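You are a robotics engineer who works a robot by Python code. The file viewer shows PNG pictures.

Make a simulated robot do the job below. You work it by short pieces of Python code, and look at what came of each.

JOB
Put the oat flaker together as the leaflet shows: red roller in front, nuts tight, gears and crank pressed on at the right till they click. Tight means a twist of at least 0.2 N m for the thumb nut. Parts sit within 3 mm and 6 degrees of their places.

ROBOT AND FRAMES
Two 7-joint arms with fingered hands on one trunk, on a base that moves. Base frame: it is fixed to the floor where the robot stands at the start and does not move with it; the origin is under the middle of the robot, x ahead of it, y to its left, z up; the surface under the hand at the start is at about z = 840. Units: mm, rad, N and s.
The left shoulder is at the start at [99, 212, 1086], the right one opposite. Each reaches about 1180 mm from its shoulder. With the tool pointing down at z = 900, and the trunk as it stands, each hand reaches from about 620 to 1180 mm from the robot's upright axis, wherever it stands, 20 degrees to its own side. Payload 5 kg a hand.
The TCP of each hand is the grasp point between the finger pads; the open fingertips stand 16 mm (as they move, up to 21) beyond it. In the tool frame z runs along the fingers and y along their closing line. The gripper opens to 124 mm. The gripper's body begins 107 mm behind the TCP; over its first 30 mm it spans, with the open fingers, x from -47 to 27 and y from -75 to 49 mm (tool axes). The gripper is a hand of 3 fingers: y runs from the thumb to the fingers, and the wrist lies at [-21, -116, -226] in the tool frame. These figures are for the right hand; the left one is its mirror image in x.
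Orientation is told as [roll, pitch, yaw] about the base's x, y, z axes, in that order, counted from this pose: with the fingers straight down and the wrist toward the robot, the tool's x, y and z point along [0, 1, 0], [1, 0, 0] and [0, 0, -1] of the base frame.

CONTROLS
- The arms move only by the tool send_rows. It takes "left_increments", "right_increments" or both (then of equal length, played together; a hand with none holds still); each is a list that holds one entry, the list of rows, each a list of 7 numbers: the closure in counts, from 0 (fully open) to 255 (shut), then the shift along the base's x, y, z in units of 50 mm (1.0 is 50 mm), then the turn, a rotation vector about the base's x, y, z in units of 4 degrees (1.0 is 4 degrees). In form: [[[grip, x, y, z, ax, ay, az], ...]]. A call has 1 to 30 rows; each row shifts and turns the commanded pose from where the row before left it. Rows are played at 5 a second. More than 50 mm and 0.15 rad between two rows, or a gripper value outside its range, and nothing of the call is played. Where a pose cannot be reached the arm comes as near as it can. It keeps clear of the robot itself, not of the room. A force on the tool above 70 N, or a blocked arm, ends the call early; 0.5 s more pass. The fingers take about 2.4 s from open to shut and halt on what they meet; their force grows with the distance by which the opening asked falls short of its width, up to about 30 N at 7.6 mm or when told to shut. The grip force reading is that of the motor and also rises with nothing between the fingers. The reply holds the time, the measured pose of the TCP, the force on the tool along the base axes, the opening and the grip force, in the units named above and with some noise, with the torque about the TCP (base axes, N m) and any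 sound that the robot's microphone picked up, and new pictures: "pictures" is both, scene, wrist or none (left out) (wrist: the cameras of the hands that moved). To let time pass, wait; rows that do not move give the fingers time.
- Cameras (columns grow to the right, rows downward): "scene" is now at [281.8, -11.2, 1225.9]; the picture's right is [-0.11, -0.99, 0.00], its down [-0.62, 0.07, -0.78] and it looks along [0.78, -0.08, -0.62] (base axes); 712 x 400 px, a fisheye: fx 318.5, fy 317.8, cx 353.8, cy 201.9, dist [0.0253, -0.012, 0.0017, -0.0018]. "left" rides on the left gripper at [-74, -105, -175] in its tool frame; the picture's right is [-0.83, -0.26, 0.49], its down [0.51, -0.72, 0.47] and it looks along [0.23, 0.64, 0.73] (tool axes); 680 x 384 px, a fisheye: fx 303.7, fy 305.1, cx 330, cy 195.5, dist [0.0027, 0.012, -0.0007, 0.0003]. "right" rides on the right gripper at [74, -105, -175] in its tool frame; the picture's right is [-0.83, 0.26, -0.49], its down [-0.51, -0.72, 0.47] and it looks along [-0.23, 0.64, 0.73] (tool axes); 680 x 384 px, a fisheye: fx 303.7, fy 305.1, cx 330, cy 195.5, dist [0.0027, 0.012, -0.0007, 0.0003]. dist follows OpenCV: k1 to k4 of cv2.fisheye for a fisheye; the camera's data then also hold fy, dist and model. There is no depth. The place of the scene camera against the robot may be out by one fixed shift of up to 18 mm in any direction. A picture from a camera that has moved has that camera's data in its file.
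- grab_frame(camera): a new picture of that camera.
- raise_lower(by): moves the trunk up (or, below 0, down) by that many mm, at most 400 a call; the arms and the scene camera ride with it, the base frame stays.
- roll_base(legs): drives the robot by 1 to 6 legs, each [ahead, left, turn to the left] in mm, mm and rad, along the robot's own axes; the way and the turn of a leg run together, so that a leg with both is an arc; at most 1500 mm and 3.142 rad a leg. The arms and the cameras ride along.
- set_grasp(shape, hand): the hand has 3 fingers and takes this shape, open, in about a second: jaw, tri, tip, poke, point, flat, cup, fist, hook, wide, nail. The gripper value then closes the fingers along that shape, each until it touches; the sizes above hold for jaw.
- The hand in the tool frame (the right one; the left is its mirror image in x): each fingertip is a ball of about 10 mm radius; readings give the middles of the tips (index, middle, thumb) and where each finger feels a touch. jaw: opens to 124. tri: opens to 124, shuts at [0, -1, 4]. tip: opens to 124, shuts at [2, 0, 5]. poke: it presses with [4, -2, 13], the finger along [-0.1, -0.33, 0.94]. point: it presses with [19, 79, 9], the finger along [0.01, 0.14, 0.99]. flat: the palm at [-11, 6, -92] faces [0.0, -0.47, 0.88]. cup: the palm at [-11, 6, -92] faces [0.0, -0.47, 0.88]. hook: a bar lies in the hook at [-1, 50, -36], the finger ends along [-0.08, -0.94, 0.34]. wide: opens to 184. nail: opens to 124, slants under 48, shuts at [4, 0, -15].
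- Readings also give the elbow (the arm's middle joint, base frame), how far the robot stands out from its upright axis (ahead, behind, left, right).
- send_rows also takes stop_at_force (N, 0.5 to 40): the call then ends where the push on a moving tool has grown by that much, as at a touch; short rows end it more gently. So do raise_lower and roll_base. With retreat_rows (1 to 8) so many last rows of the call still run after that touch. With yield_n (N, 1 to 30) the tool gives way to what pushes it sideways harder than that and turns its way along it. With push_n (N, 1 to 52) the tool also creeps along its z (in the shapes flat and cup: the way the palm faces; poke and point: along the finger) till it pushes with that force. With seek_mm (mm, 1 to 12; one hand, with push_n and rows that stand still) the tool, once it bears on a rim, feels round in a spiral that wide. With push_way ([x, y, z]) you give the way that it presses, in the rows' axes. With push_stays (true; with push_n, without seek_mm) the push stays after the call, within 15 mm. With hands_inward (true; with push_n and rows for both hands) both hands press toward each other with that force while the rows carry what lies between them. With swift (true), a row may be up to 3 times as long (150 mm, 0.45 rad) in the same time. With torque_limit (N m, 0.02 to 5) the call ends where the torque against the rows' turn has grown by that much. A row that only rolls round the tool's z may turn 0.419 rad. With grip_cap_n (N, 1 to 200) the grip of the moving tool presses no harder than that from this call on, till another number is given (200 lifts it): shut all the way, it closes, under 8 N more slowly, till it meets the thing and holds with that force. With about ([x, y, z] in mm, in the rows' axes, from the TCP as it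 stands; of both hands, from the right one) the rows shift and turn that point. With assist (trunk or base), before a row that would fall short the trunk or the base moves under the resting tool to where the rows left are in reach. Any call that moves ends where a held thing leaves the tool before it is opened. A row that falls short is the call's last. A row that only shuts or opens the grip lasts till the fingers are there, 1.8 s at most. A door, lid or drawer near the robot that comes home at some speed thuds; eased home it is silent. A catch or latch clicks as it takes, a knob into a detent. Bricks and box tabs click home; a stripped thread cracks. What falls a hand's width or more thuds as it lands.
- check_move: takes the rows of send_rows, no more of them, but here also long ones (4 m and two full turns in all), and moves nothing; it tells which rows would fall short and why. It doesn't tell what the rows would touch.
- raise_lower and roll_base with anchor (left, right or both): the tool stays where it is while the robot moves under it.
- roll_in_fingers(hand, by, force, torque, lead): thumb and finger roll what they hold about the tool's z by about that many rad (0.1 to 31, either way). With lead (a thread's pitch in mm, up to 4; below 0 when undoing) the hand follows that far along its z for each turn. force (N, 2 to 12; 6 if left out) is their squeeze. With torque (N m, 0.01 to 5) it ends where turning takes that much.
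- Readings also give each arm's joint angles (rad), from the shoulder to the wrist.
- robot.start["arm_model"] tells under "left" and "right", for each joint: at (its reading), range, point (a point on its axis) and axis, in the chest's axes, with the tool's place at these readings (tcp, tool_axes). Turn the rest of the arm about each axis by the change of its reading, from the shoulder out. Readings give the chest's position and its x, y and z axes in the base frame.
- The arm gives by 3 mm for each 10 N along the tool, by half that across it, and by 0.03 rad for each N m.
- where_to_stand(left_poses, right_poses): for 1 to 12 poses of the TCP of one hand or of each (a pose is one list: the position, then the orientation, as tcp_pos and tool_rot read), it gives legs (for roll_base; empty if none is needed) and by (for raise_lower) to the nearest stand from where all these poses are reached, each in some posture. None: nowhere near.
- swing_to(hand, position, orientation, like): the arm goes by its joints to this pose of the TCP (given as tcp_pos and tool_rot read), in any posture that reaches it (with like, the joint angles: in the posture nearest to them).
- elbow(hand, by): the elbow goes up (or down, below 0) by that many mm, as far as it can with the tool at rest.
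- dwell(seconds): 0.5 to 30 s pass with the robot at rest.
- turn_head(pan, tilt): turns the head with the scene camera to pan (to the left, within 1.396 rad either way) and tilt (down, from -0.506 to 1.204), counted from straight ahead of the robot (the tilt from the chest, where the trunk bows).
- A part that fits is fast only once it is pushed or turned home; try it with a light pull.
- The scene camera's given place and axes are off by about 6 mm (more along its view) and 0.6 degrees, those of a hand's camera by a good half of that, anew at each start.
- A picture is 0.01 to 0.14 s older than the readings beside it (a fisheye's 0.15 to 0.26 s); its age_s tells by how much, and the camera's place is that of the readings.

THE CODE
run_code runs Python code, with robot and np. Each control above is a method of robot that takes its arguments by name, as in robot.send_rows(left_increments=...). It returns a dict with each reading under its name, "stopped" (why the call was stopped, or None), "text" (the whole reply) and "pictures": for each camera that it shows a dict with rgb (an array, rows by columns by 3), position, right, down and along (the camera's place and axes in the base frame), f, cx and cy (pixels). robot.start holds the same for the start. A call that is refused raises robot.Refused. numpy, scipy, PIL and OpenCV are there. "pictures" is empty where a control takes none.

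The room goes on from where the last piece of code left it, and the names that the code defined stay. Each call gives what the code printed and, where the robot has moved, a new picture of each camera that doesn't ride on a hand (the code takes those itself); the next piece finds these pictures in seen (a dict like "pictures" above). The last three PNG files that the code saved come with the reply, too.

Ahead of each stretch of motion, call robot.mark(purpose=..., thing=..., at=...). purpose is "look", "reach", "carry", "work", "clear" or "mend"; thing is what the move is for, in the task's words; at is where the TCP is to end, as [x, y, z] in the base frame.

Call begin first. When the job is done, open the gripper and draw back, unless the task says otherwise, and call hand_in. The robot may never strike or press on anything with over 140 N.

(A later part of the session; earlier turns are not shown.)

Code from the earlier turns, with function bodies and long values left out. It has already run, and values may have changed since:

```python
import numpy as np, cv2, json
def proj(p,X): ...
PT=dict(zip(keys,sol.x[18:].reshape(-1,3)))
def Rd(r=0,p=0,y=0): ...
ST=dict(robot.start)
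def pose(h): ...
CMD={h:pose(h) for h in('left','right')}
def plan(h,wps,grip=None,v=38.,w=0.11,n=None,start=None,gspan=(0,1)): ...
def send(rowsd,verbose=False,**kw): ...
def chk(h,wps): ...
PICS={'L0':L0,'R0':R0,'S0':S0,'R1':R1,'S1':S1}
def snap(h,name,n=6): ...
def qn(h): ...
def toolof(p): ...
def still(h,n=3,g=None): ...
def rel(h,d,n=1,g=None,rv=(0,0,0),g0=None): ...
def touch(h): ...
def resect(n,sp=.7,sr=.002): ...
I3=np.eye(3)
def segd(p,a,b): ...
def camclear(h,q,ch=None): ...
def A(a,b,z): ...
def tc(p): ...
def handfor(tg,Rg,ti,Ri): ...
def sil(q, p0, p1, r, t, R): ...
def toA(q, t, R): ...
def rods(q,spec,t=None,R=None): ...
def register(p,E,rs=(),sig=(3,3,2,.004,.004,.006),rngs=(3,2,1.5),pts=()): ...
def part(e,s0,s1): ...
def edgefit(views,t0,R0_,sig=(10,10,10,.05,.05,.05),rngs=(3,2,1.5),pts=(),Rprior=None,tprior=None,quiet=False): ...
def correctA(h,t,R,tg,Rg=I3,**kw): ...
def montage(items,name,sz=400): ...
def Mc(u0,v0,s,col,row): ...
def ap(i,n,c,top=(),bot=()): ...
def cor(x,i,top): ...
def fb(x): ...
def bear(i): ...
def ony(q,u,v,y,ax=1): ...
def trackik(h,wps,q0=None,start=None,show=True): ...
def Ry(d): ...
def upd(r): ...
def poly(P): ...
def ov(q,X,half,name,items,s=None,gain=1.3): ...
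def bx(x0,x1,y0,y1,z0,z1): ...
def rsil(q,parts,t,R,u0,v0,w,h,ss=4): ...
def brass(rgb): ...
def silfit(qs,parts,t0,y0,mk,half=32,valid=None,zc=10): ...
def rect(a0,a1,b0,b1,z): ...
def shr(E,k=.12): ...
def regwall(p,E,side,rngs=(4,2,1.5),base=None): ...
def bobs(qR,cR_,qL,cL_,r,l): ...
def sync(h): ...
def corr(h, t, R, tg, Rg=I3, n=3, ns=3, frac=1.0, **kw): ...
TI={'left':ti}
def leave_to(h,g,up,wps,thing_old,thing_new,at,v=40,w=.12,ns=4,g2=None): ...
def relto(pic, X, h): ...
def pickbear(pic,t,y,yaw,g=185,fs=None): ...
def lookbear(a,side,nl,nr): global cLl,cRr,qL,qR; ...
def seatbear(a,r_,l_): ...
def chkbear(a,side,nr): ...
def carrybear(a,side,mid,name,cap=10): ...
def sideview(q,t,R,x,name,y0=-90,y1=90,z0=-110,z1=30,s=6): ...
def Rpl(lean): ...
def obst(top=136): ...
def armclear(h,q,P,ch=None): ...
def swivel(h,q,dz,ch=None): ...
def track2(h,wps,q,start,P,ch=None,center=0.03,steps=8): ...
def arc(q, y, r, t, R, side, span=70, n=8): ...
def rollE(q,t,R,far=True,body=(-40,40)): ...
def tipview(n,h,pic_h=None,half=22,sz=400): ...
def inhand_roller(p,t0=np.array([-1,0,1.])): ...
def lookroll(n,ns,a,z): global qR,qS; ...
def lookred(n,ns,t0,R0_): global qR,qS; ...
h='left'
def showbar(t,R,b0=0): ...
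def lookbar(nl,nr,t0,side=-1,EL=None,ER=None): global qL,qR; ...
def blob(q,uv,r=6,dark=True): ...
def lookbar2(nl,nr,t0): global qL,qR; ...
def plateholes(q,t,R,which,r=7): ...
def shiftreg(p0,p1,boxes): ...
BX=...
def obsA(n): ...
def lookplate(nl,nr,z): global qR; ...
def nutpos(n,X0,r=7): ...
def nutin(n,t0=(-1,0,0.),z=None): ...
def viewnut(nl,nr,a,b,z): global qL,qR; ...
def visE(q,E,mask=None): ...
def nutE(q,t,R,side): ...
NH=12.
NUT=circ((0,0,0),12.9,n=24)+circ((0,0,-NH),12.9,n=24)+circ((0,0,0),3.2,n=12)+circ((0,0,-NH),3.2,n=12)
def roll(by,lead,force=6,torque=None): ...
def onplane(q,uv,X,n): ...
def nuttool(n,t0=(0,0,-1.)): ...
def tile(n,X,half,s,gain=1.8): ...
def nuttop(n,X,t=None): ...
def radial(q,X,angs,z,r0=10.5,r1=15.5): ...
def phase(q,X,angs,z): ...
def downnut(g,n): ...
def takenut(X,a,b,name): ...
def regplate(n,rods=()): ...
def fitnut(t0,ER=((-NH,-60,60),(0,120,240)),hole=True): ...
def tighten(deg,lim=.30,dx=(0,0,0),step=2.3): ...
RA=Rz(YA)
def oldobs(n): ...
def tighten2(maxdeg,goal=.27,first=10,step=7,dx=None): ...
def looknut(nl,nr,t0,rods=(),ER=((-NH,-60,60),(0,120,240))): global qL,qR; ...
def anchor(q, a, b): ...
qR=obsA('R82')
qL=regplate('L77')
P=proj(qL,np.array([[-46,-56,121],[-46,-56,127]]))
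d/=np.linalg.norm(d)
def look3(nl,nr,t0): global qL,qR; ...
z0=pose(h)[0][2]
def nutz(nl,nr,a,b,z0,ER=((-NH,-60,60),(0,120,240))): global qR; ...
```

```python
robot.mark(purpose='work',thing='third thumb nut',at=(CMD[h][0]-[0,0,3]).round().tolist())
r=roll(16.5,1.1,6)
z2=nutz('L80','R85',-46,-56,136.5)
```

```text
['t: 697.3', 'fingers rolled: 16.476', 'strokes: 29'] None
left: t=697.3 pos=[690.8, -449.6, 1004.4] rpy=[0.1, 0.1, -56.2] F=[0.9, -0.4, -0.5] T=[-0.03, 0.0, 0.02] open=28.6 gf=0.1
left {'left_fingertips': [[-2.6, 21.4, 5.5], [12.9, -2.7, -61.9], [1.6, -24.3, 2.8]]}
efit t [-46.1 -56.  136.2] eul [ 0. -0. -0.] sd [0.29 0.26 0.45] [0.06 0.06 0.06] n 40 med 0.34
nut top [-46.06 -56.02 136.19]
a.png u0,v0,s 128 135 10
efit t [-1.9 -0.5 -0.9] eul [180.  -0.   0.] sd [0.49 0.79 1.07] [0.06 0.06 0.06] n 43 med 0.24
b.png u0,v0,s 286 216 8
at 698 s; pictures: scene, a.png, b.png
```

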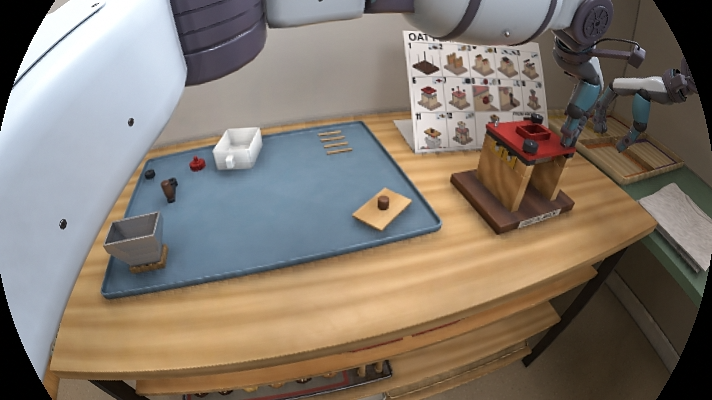

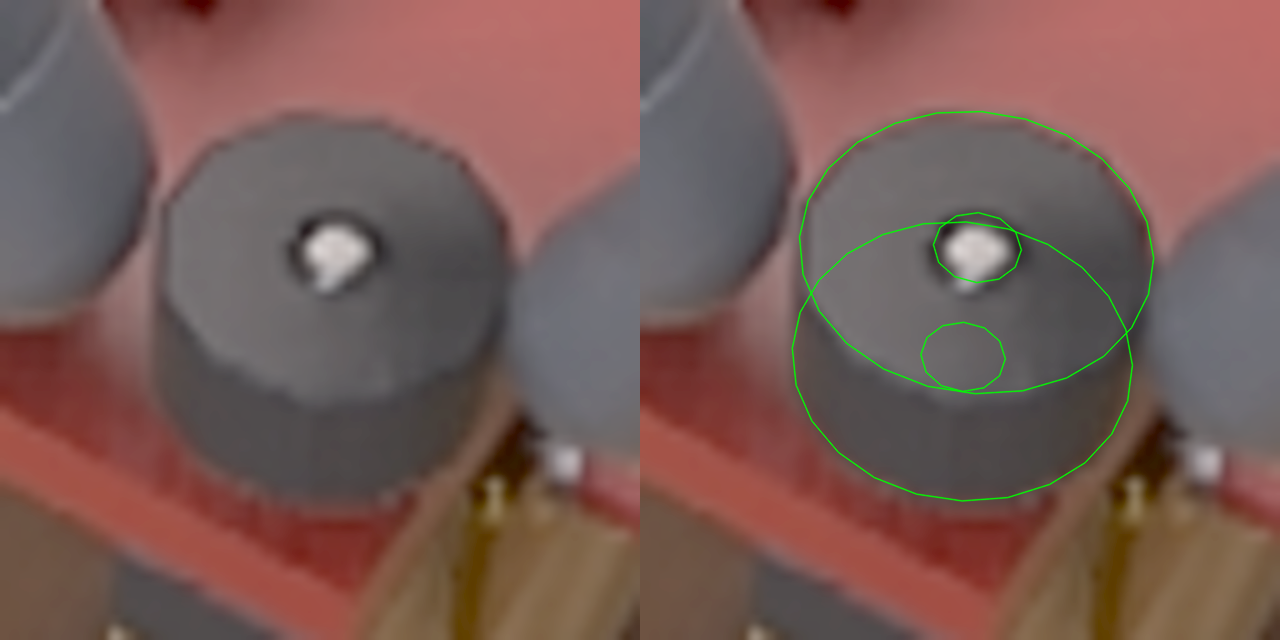

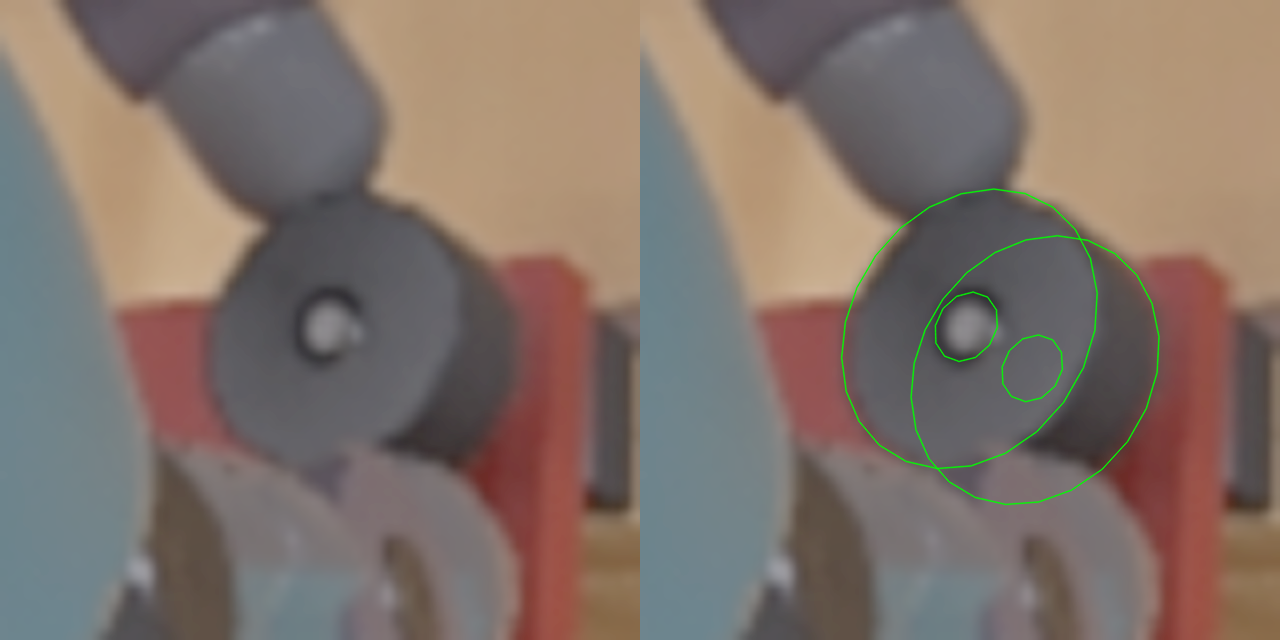

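```python
import inspect
h='left'
robot.mark(purpose='work',thing='third thumb nut',at=[691,-450,1004])
r=roll(3.5,0.8,6)
print(r['text'])
z=nutz('L81','R86',-46,-56,136)
print(nuttool('L81'))
```

```text
['t: 716.1', 'fingers rolled: 3.456', 'strokes: 8'] None
left: t=716.1 pos=[690.7, -449.6, 1006.8] rpy=[0.1, -0.1, -56.2] F=[0.2, -0.2, -0.1] T=[-0.02, -0.03, -0.02] open=32.1 gf=0.1
left {'left_fingertips': [[-4.1, 25.5, 5.2], [11.7, -3.6, -61.3], [1.4, -26.5, 3.9]]}
t: 716.1
left_tcp_pos: [690.7, -449.6, 1006.8]
left_tool_rot: [0.002, -0.001, -0.981]
left_force: [0.2, -0.2, -0.1]
left_mean force: [-0.06, -0.12, -0.04]
left_wrist_torque: [-0.02, -0.03, -0.02]
left_opening: 32.1
left_finger_force: 0.1
left_shape: tip
left_fingertips: [[-4.1, 25.5, 5.2], [11.7, -3.6, -61.3], [1.4, -26.5, 3.9]]
left_joint angles: [2.505, -0.182, -1.62, 1.244, 1.571, -0.993, 0.532]
left_elbow: [545.8, 88.9, 1222.1]
right_tcp_pos: [705.5, -589.7, 1002.7]
right_tool_rot: [0.035, -0.112, 0.112]
right_force: [-0.9, 1.2, 0.0]
right_mean force: [0.34, 0.21, -0.15]
right_wrist_torque: [0.0, 0.01, -0.01]
right_opening: 46.7
right_finger_force: 0.0
right_shape: jaw
right_fingertips: [[8.2, 32.3, 5.4], [-15.4, 32.4, 5.8], [0.2, -33.8, 2.3]]
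right_joint angles: [2.41, 1.548, -1.513, 1.754, 1.58, -1.075, 0.117]
right_elbow: [144.3, -691.2, 1096.8]
trunk travel left (down, up): [-274.0, 289.0]
robot x, y, heading: [2.4, 0.5, -0.003]
stands out: [781.0, 297.0, 288.0, 760.0]
chest position: [83.0, -0.8, 1097.2]
chest axes: [[0.807, 0.0, -0.5906], [0.0, 1.0, 0.0], [0.5906, 0.0, 0.807]]
head pan, tilt: [-0.106, 0.672]
fingers rolled: 3.456
strokes: 8
efit t [-46.1 -56.  136.2] eul [ 0. -0. -0.] sd [0.29 0.26 0.45] [0.06 0.06 0.06] n 40 med 0.32
nut top [-46.07 -56.01 136.16]
a.png u0,v0,s 128 135 10
efit t [-2.7 -1.8 -0.4] eul [-180.   -0.    0.] sd [0.47 0.73 1.04] [0.06 0.06 0.06] n 46 med 0.09
b.png u0,v0,s 288 218 8
efit t [-2.9 -2.  -0.7] eul [-180.   -0.    0.] sd [0.46 0.73 1.04] [0.06 0.06 0.06] n 46 med 0.11
b.png u0,v0,s 288 218 8
[-2.86628996 -2.00466295 -0.74485798]
at 716 s; pictures: scene, a.png, b.png
```

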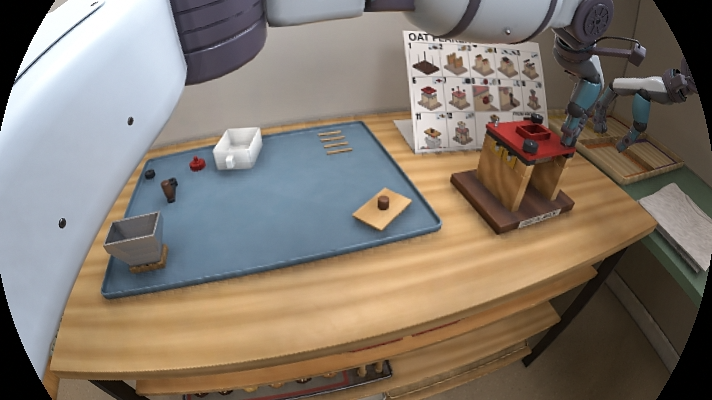

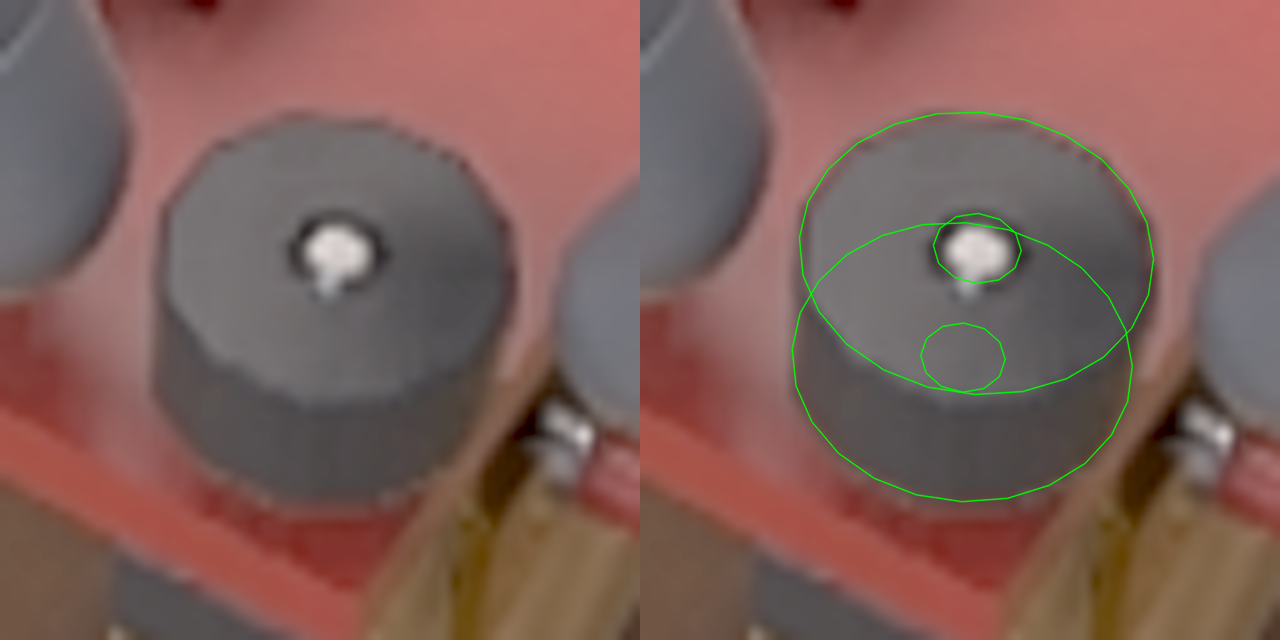

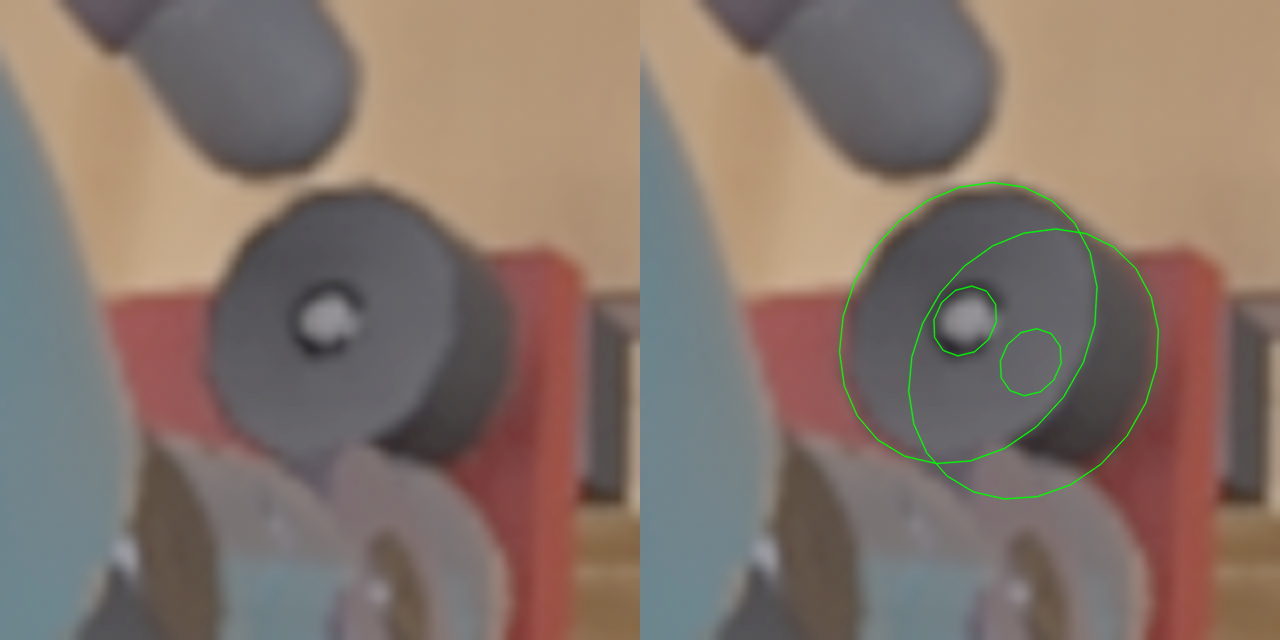

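```python
CMD[h]=sync(h);Rg=CMD[h][1]
r=tighten2(35,dx=Rg@[-.7,0,2.6])
print(ST['left_joint angles'])
```

```text
>> ["left joints allow a turn about the tool's z of: [1.047, -1.047]"]
left: t=717.2 pos=[690.6, -450.6, 1005.6] rpy=[0.1, 0.1, -56.2] F=[-1.1, 1.5, -0.5] T=[0.03, 0.01, -0.03] open=20.4 gf=17.3
left {'left_fingertips': [[-2.4, 20.0, 5.5], [13.3, -4.4, -59.4], [0.9, -20.7, 4.3]], 'left_touch': [[-1.3, 13.5, 5.7], None, [-1.2, -12.3, 4.8]]}
  >> ["left joints allow a turn about the tool's z of: [0.873, -1.222]"]
left: t=718.6 pos=[690.0, -449.4, 1004.7] rpy=[0.2, -0.1, -65.7] F=[2.8, 2.4, 2.0] T=[0.01, 0.01, 0.12] open=20.7 gf=25.2
  >> ["left joints allow a turn about the tool's z of: [0.873, -1.396]"]
left: t=719.7 pos=[689.7, -449.6, 1004.7] rpy=[0.1, 0.0, -72.9] F=[1.6, 1.7, 1.4] T=[0.02, 0.0, 0.17] open=20.7 gf=24.9
  >> ["left joints allow a turn about the tool's z of: [0.698, -1.571]"]
left: t=720.9 pos=[689.6, -449.6, 1004.7] rpy=[0.4, -0.1, -79.9] F=[2.2, 0.1, 3.0] T=[0.0, -0.04, 0.21] open=20.5 gf=25.0
  >> ["left joints allow a turn about the tool's z of: [0.524, -1.571]"]
left: t=722.2 pos=[689.3, -449.8, 1004.4] rpy=[0.2, -0.1, -86.6] F=[1.3, -0.8, 0.7] T=[0.01, -0.01, 0.26] open=20.5 gf=24.3
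DEV left [-0.9 -0.9  7.2] 0.007
  >> ["left joints allow a turn about the tool's z of: [0.524, -1.745]"]
left: t=723.7 pos=[689.4, -450.4, 1011.5] rpy=[0.4, -0.2, -93.9] F=[2.4, -0.1, 11.2] T=[-0.01, 0.01, 0.03] open=18.0 gf=24.6
left {'left_fingertips': [[-3.4, 11.7, 3.0], [12.2, -3.0, -71.2], [2.8, -11.0, 1.2]], 'left_touch': [[-2.3, 11.8, 12.0], None, [3.2, -11.8, 12.7]]}
[2.382, -0.23, -1.477, 1.009, 1.944, -1.105, -0.429]
at 724 s; pictures: scene
```

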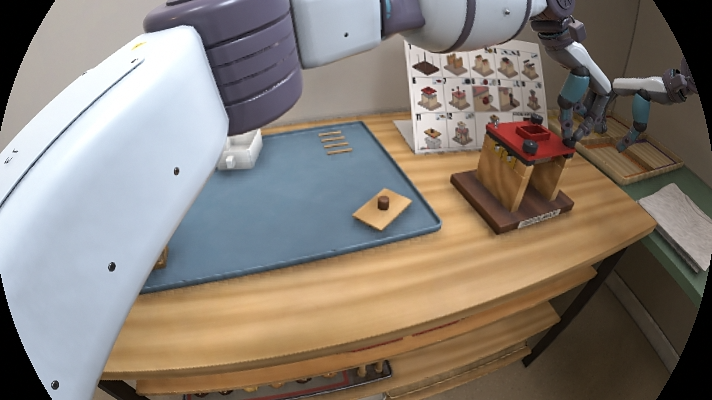

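```python
CMD[h]=pose(h)
robot.mark(purpose='clear',thing='third thumb nut',at=(CMD[h][0]+[0,0,40]).round().tolist())
r=send({h:plan(h,[(CMD[h][0]+[0,0,40],None)],v=14,grip=168,gspan=(.35,1))+still(h,2,168)})
z=nutz('L82','R87',-46,-56,136)
print(np.array(shiftreg(PICS['R58'],PICS['R87'],[BX[6],BX[7],BX[9],(300,60,20)])).round(2))
from PIL import Image
Image.fromarray(np.vstack([PICS['R85']['rgb'],PICS['R87']['rgb']])).resize((1360,1536),Image.LANCZOS).save('b.png')
```

```text
DEV left [-1.6  0.6 -7.7] 0.007
  >> ["left joints allow a turn about the tool's z of: [0.349, -1.745]"]
left: t=725.4 pos=[687.8, -449.8, 1043.8] rpy=[0.1, -0.1, -94.2] F=[0.0, -0.2, -0.8] T=[-0.01, 0.0, -0.01] open=39.6 gf=0.0
efit t [-46.  -56.1 136. ] eul [-0. -0.  0.] sd [0.29 0.26 0.46] [0.06 0.06 0.06] n 40 med 0.32
nut top [-46.03 -56.09 136.04]
a.png u0,v0,s 128 135 10
efit t [-0.5 -0.9 -0.5] eul [-180.    0.   -0.] sd [1.23 2.46 1.18] [0.06 0.06 0.06] n 11 med 0.05
b.png u0,v0,s 285 218 8
[[ 3.52e+02  5.00e+01  4.00e-02  4.00e-01  9.60e-01]
 [ 3.30e+02  1.60e+02  6.00e-02  1.80e-01  1.00e+00]
 [ 4.10e+02  8.00e+01 -9.00e-02  3.20e-01  9.70e-01]
 [ 3.00e+02  6.00e+01  4.50e-01 -5.20e-01  6.80e-01]]
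at 725 s; pictures: scene, a.png, b.png
```

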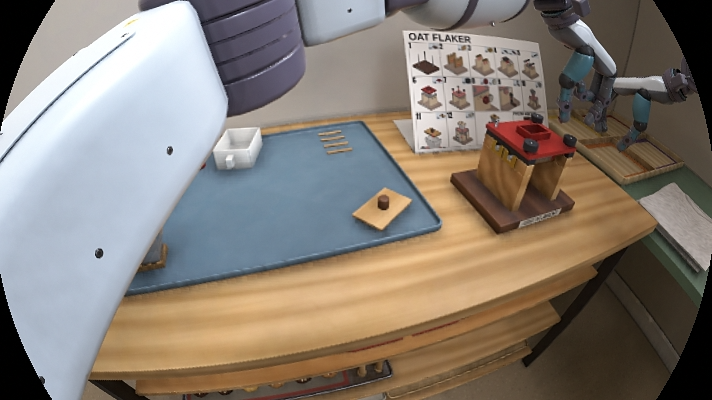

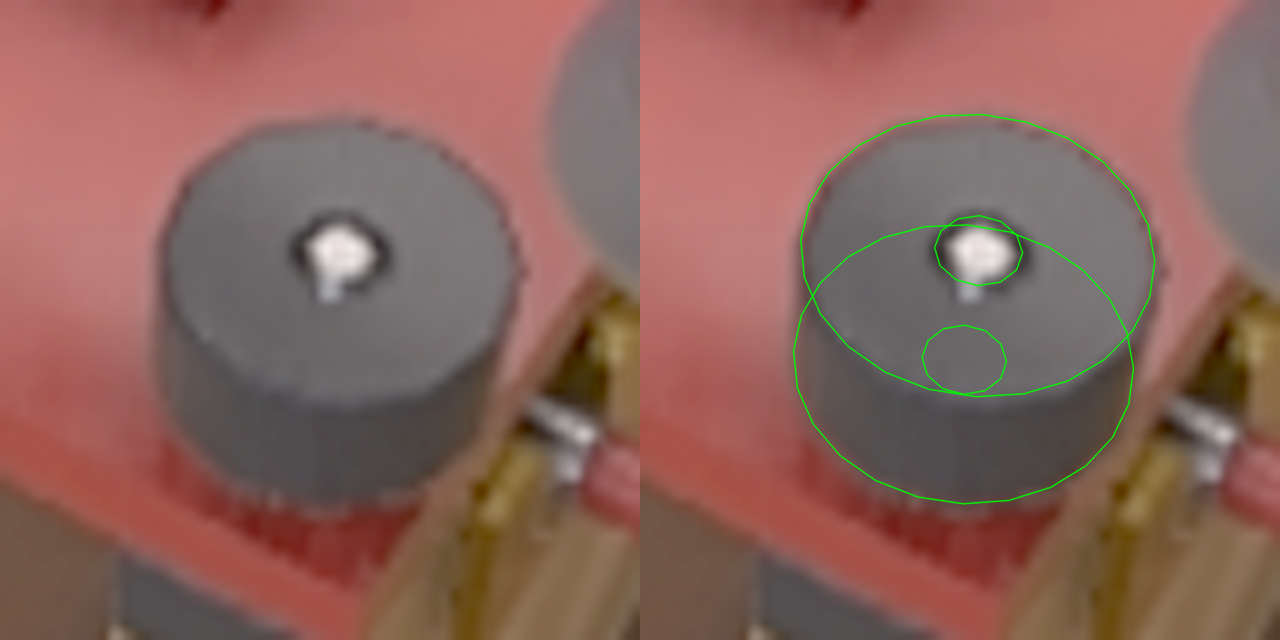

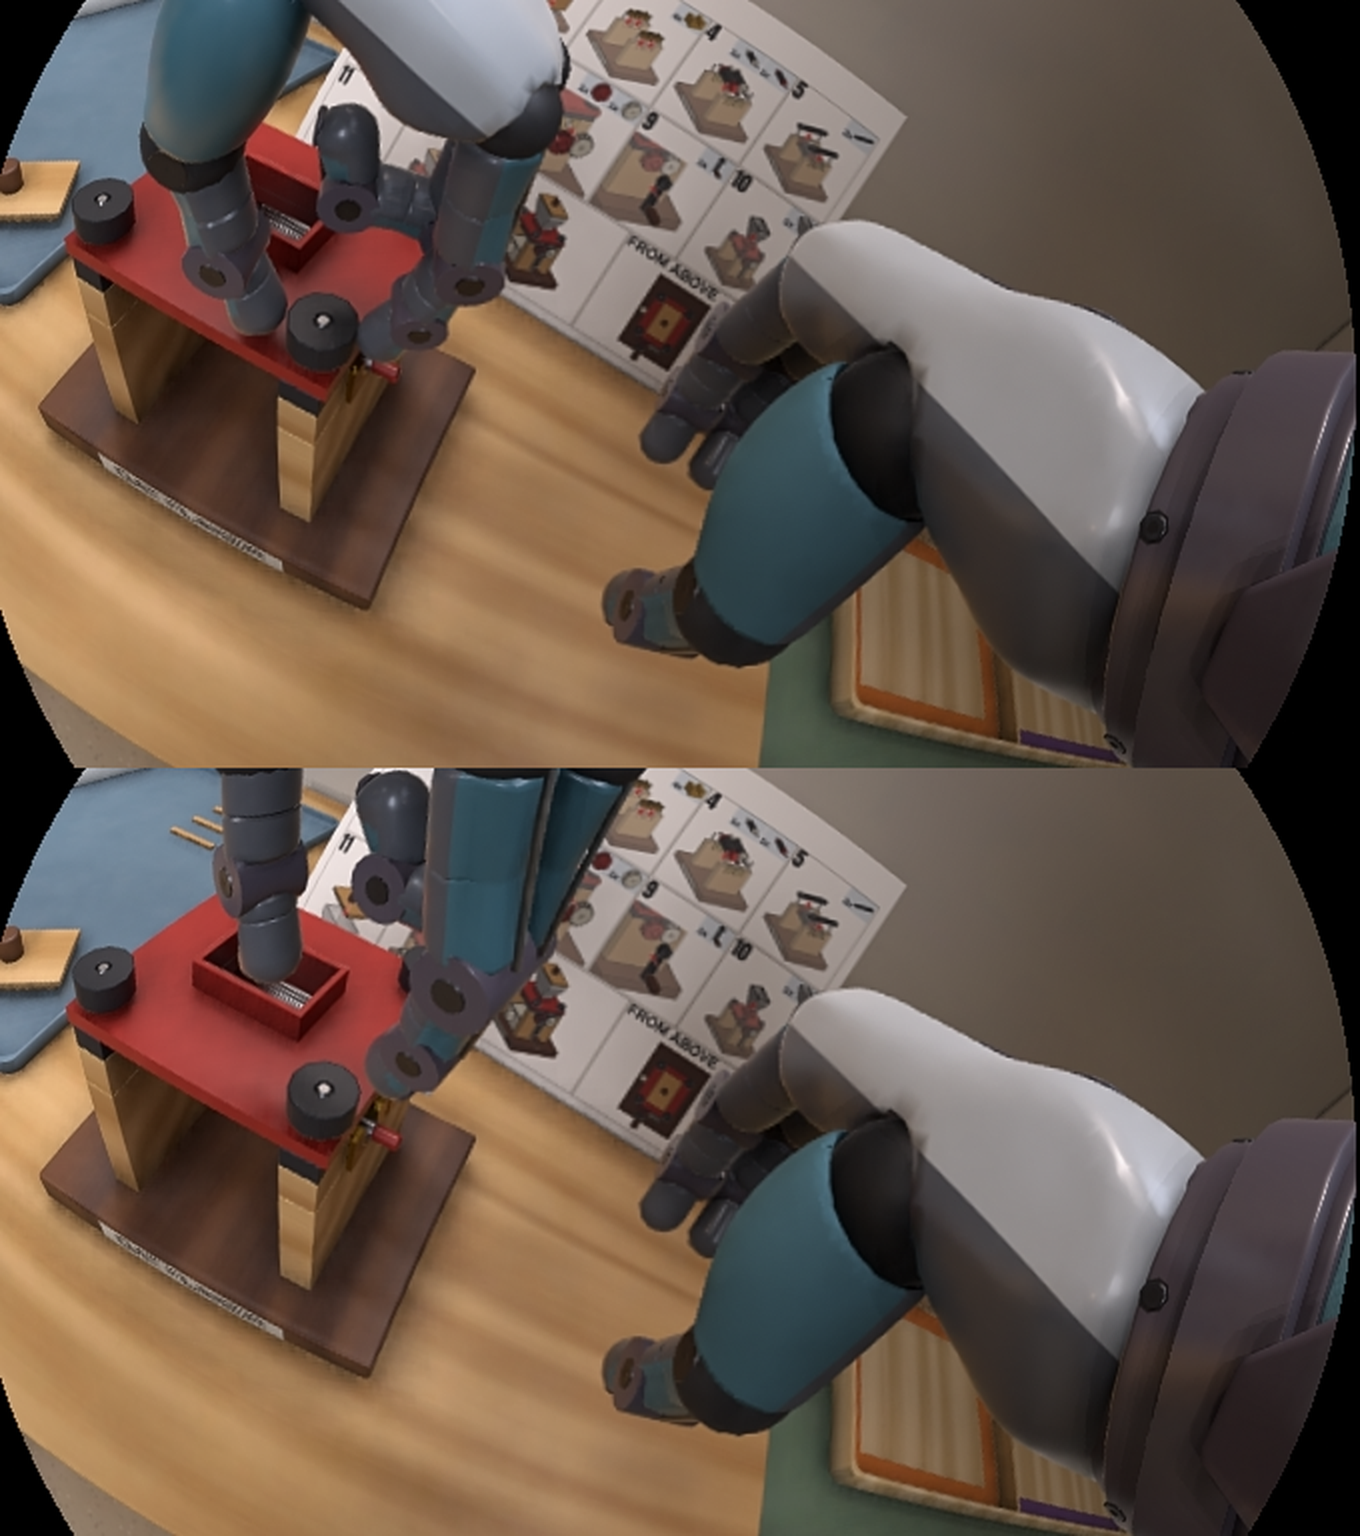

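```python
wps=[([730,-250,1050],Rd(0,0,-70)),([860,300,1000],Rd(0,0,-15)),([885,417,925],Rd(0,0,-5))]
chk(h,wps);
```

```text
every row is in reach
left fingertips at the last pose, as now bent (base frame): [[915.0, 413.0, 913.0], [882.0, 429.0, 975.0], [853.0, 420.0, 915.0]]
at 725 s; pictures: scene
```

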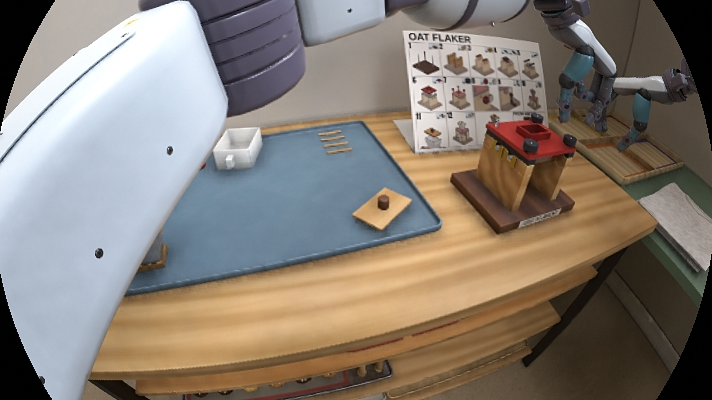

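```python
q=track2(h,wps,qn(h),CMD[h],np.array([PT['hoFL'],PT['hoFR'],PT['hoNL'],PT['hoNR'],PT['crknob']]))
robot.mark(purpose='reach',thing='fourth thumb nut',at=[890,419,863])
r=send({h:plan(h,wps,v=44,w=.12,grip=168)+still(h,4,168)})
p=snap('left','L83');X=nutpos('L83',np.array(PT['nutLF']));g=relto(PICS['L83'],X,h);print(X,g)
Image.fromarray(p['rgb']).resize((1360,768),Image.LANCZOS).save('a.png')
```

```text
[ 730. -250. 1050.] [  0.   0. -70.] [ 2.44  0.21 -1.48  1.48  1.74 -1.08  0.09] err 0.0 cam 108 el [ 561.  276. 1199.] clear 214 275
[ 860.  300. 1000.] [  0.   0. -15.] [ 2.39  0.98 -1.53  1.63  1.43 -1.16  0.43] err 0.0 cam 108 el [ 390.  589. 1140.] clear 186 264
[885. 417. 925.] [ 0.  0. -5.] [ 2.25  1.06 -1.49  1.53  1.33 -1.09  0.42] err 0.0 cam 108 el [ 363.  612. 1099.] clear 148 517
DEV left [  1.3  -0.3 -10.5] 0.008
  >> ["left joints allow a turn about the tool's z of: [2.094, -2.793]"]
left: t=730.9 pos=[886.3, 416.7, 914.5] rpy=[-0.3, -0.1, -5.3] F=[-0.3, 0.5, -0.4] T=[0.01, 0.02, 0.01] open=40.6 gf=0.1
[890.91757249 418.61295797 862.7       ] [888.32548843 418.30282679 873.64972762]
at 731 s; pictures: scene, a.png
```

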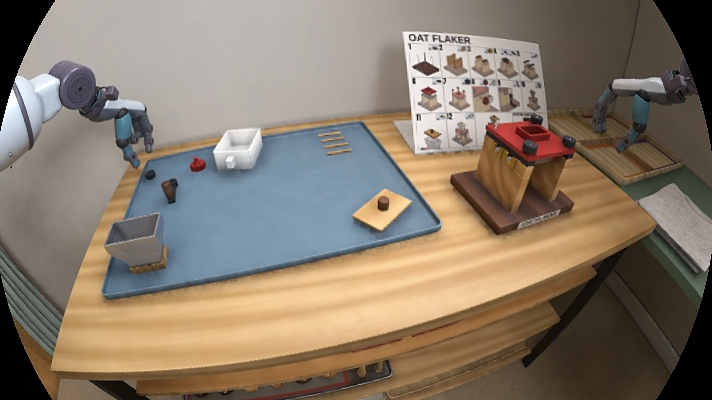

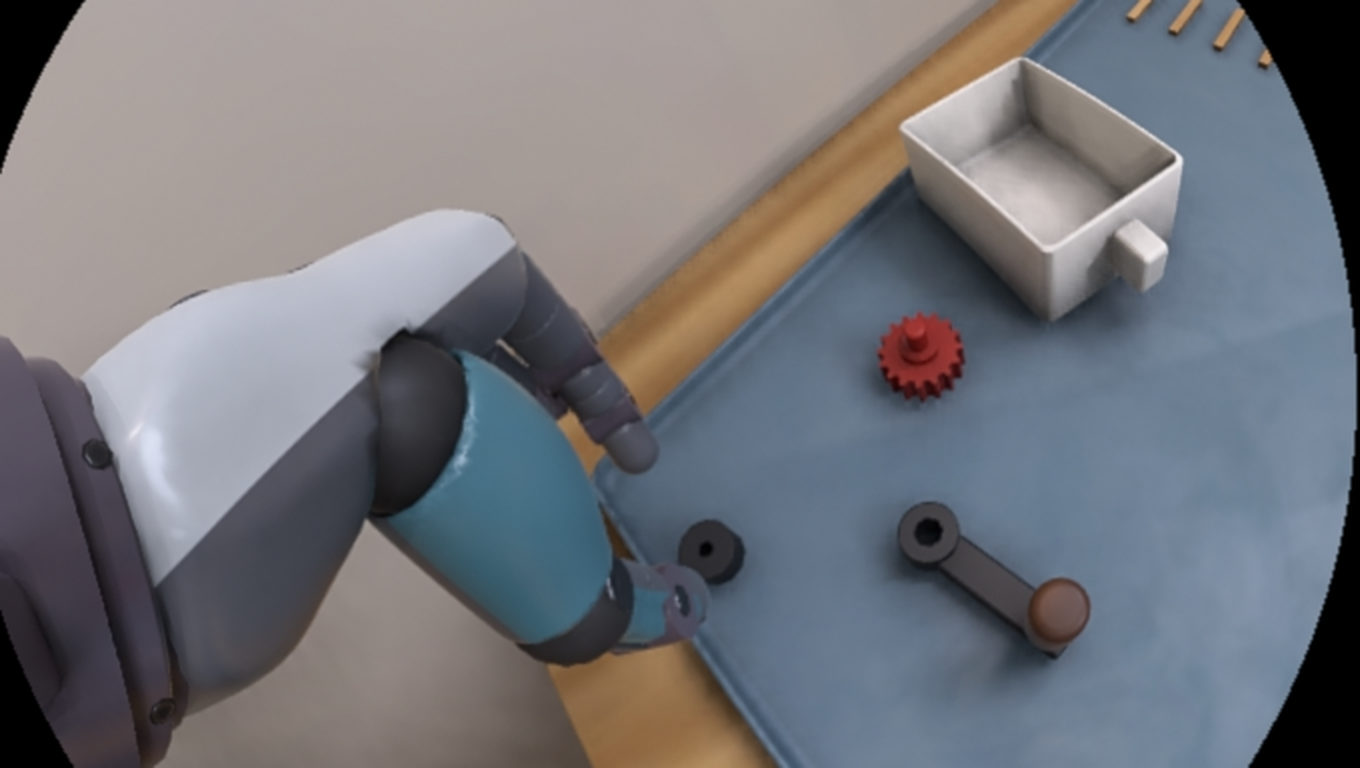

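```python
CMD[h]=sync(h);g=relto(PICS['L83'],X,h);print(CMD[h][0],g)
assert 860<g[2]<866
X=downnut(g,'L84')
```

```text
[886.94604203 417.00506559 914.27513619] [890.27153046 418.30789238 862.92486381]
DEV left [-2.2 -0.5  3.8] 0.0
  >> ["left joints allow a turn about the tool's z of: [2.094, -2.967]"]
left: t=732.2 pos=[888.7, 418.8, 876.8] rpy=[-0.3, -0.1, -5.3] F=[-1.1, 0.3, 0.4] T=[-0.01, 0.01, 0.03] open=40.6 gf=0.0
DEV left [-1.7 -0.2  3.1] 0.0
  >> ["left joints allow a turn about the tool's z of: [2.094, -2.967]"]
left: t=733.7 pos=[889.2, 419.1, 865.4] rpy=[-0.3, -0.1, -5.3] F=[-0.2, 0.6, 0.2] T=[0.02, -0.02, -0.02] open=40.6 gf=0.0
left {'left_fingertips': [[-0.6, 31.0, 4.8], [11.8, -3.9, -56.5], [-0.6, -32.2, 3.0]]}
nut top in tool [-1.1  1.2  3.1]
a.png u0,v0,s 288 217 8
at 734 s; pictures: scene, a.png
```

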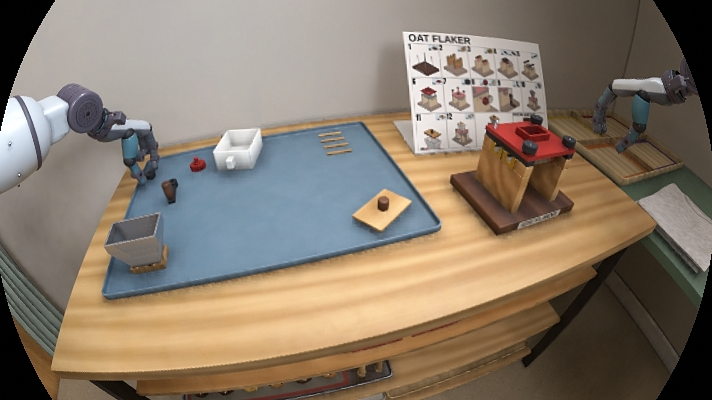

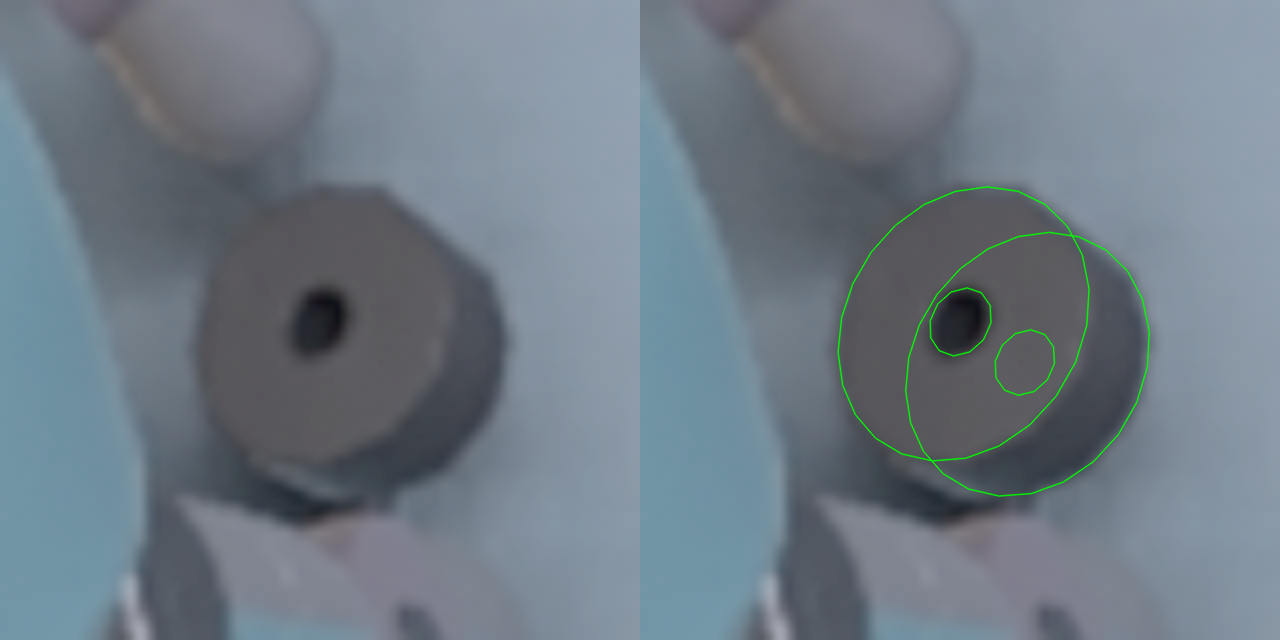

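```python
CMD[h]=sync(h);Rg=CMD[h][1]
r=send({h:rel(h,Rg@[-.2,1.4,2.8],2,g=178)+still(h,1,178)},stop_at_force=3)
X=nutin('L85',z=(pose(h)[0][2]+toolof(snap('left','_t',1))[0][2])/2-862.7)
if abs(X[0]+1)<1.5 and X[2]<1.8:
    r=send({h:still(h,1,255)+still(h,1,255)},grip_cap_n=8);touch(h)
    robot.mark(purpose='carry',thing='fourth thumb nut',at=A(46,56,141).round().tolist())
    r=send({h:plan(h,[(CMD[h][0]+[0,0,22],None)],v=10)});touch(h)
    print(nuttool('L86'))
```

```text
>> ["left joints allow a turn about the tool's z of: [2.094, -2.967]"]
left: t=734.6 pos=[889.3, 419.2, 862.6] rpy=[-0.3, 0.1, -5.3] F=[1.0, -0.8, 0.0] T=[0.01, -0.02, -0.01] open=38.0 gf=0.0
nut top in tool [-1.5  0.8 -0. ]
a.png u0,v0,s 286 216 8
  >> ["left joints allow a turn about the tool's z of: [2.094, -2.967]"]
left: t=736.3 pos=[889.3, 419.2, 862.9] rpy=[-0.3, -0.1, -5.3] F=[-0.8, 0.2, 0.0] T=[0.0, 0.02, 0.0] open=19.0 gf=7.8
left {'left_fingertips': [[-1.9, 19.5, 4.8], [11.4, -5.4, -65.0], [-0.2, -21.3, 3.6]], 'left_touch': [[-2.5, 11.1, 4.5], None, [0.9, -13.3, 3.8]]}
  >> ["left joints allow a turn about the tool's z of: [1.92, -2.967]"]
left: t=737.8 pos=[892.1, 419.0, 884.0] rpy=[-0.3, -0.1, -5.3] F=[-0.1, 0.6, 0.2] T=[0.01, 0.03, 0.01] open=19.0 gf=8.2
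left {'left_fingertips': [[-3.4, 19.3, 5.2], [12.5, -1.6, -71.3], [0.1, -22.3, 3.5]], 'left_touch': [[-2.8, 11.7, 4.8], None, [0.4, -12.6, 4.4]]}
efit t [-1.5 -0.3 -1.2] eul [180.   0.  -0.] sd [0.44 0.79 1.09] [0.06 0.06 0.06] n 35 med 0.19
b.png u0,v0,s 286 216 8
[-1.505596   -0.29027275 -1.17352758]
at 738 s; pictures: scene, a.png, b.png
```

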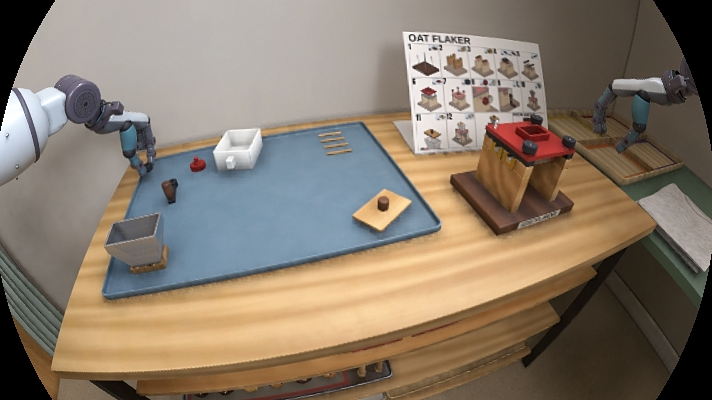

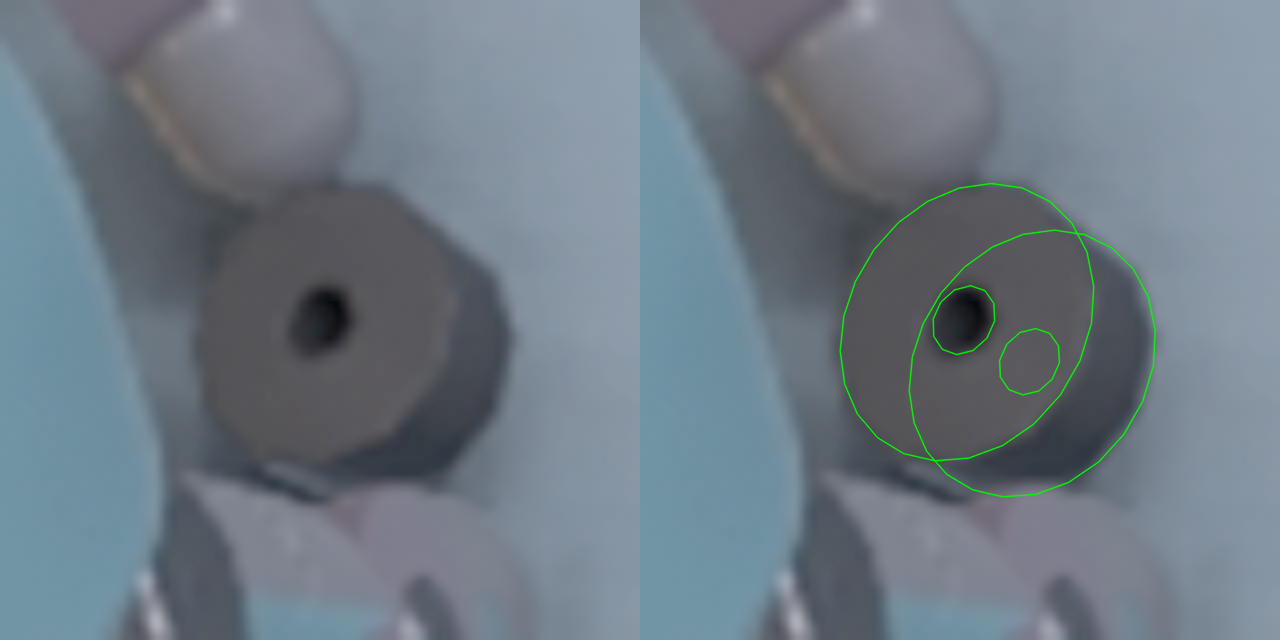

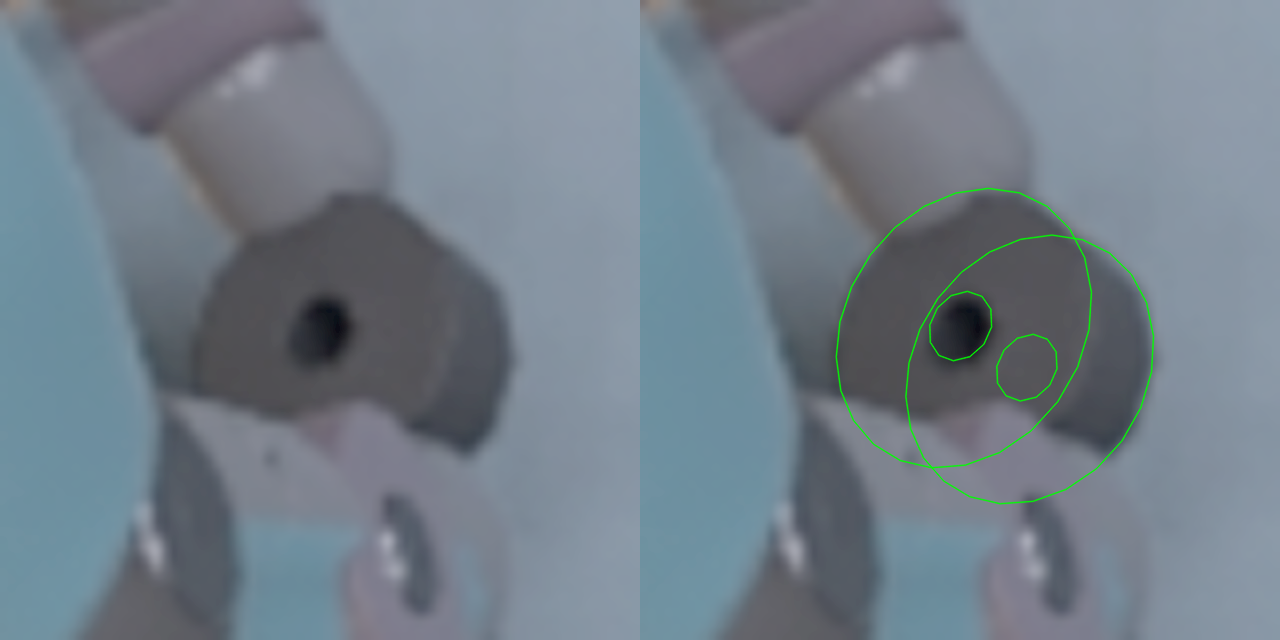

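```python
TI[h]=np.array([-1.3,-.3,-.7]);Rh=Rd(0,0,-42)
CMD[h]=sync(h)
tg=A(46,56,157.5)-Rh@TI[h]
wps=[([885,390,960],Rd(0,0,-8)),([800,-100,1045],Rd(0,0,-34)),([tg[0]+3,tg[1]+25,1042],Rh),(tg,Rh)]
q=track2(h,wps,qn(h),CMD[h],obst())
r=send({h:plan(h,wps,v=42,w=.1)+still(h,4)});touch(h)
t,R=looknut('L87','R88',(46,56,157.5),())
```

```text
[885. 390. 960.] [ 0.  0. -8.] [ 2.41  1.03 -1.66  1.52  1.43 -1.06  0.41] err 0.0 cam 108 el [ 369.  604. 1142.] clear 641 578
[ 800. -100. 1045.] [  0.   0. -34.] [ 2.43  0.43 -1.5   1.63  1.4  -1.21  0.67] err 0.0 cam 108 el [ 535.  380. 1194.] clear 239 248
[ 763. -298. 1042.] [  0.   0. -42.] [ 2.39  0.08 -1.44  1.41  1.35 -1.22  0.67] err 0.0 cam 108 el [ 568.  213. 1186.] clear 117 235
[ 760. -323. 1022.] [  0.   0. -42.] [ 2.35  0.03 -1.42  1.38  1.3  -1.23  0.68] err 0.0 cam 108 el [ 571.  190. 1166.] clear 94 248
DEV left [ 1.7 -2.1 -2.3] 0.002
  >> ["left joints allow a turn about the tool's z of: [1.745, -1.745]"]
left: t=743.1 pos=[762.1, -324.6, 1020.1] rpy=[0.1, -0.1, -41.9] F=[0.1, 0.2, -0.9] T=[0.0, 0.0, 0.0] open=19.2 gf=8.0
left {'left_fingertips': [[-2.3, 18.7, 4.7], [12.5, -1.6, -71.3], [0.1, -21.2, 3.1]], 'left_touch': [[-2.2, 12.7, 5.0], None, [-0.2, -13.3, 4.1]]}
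shift [0.025 0.13 ]
efit t [ 724.7 -385.6  867.6] eul [ 0.14  0.1  11.41] sd [0.31 0.34 0.25] [0.15 0.13 0.12] n 377 med 0.25
tri [ 47.5  53.6 155.2] [0.2, 0.2]
efit t [ 47.2  53.7 155.4] eul [ 0.27 -1.36 -0.  ] sd [0.22 0.12 0.2 ] [1.98 1.41 0.06] n 63 med 0.13
top [ 47.2  53.7 155.4] hub [ 47.6  53.8 139. ]
a.png u0,v0,s 92 13 10
b.png u0,v0,s 294 222 8
at 743 s; pictures: scene, a.png, b.png
```

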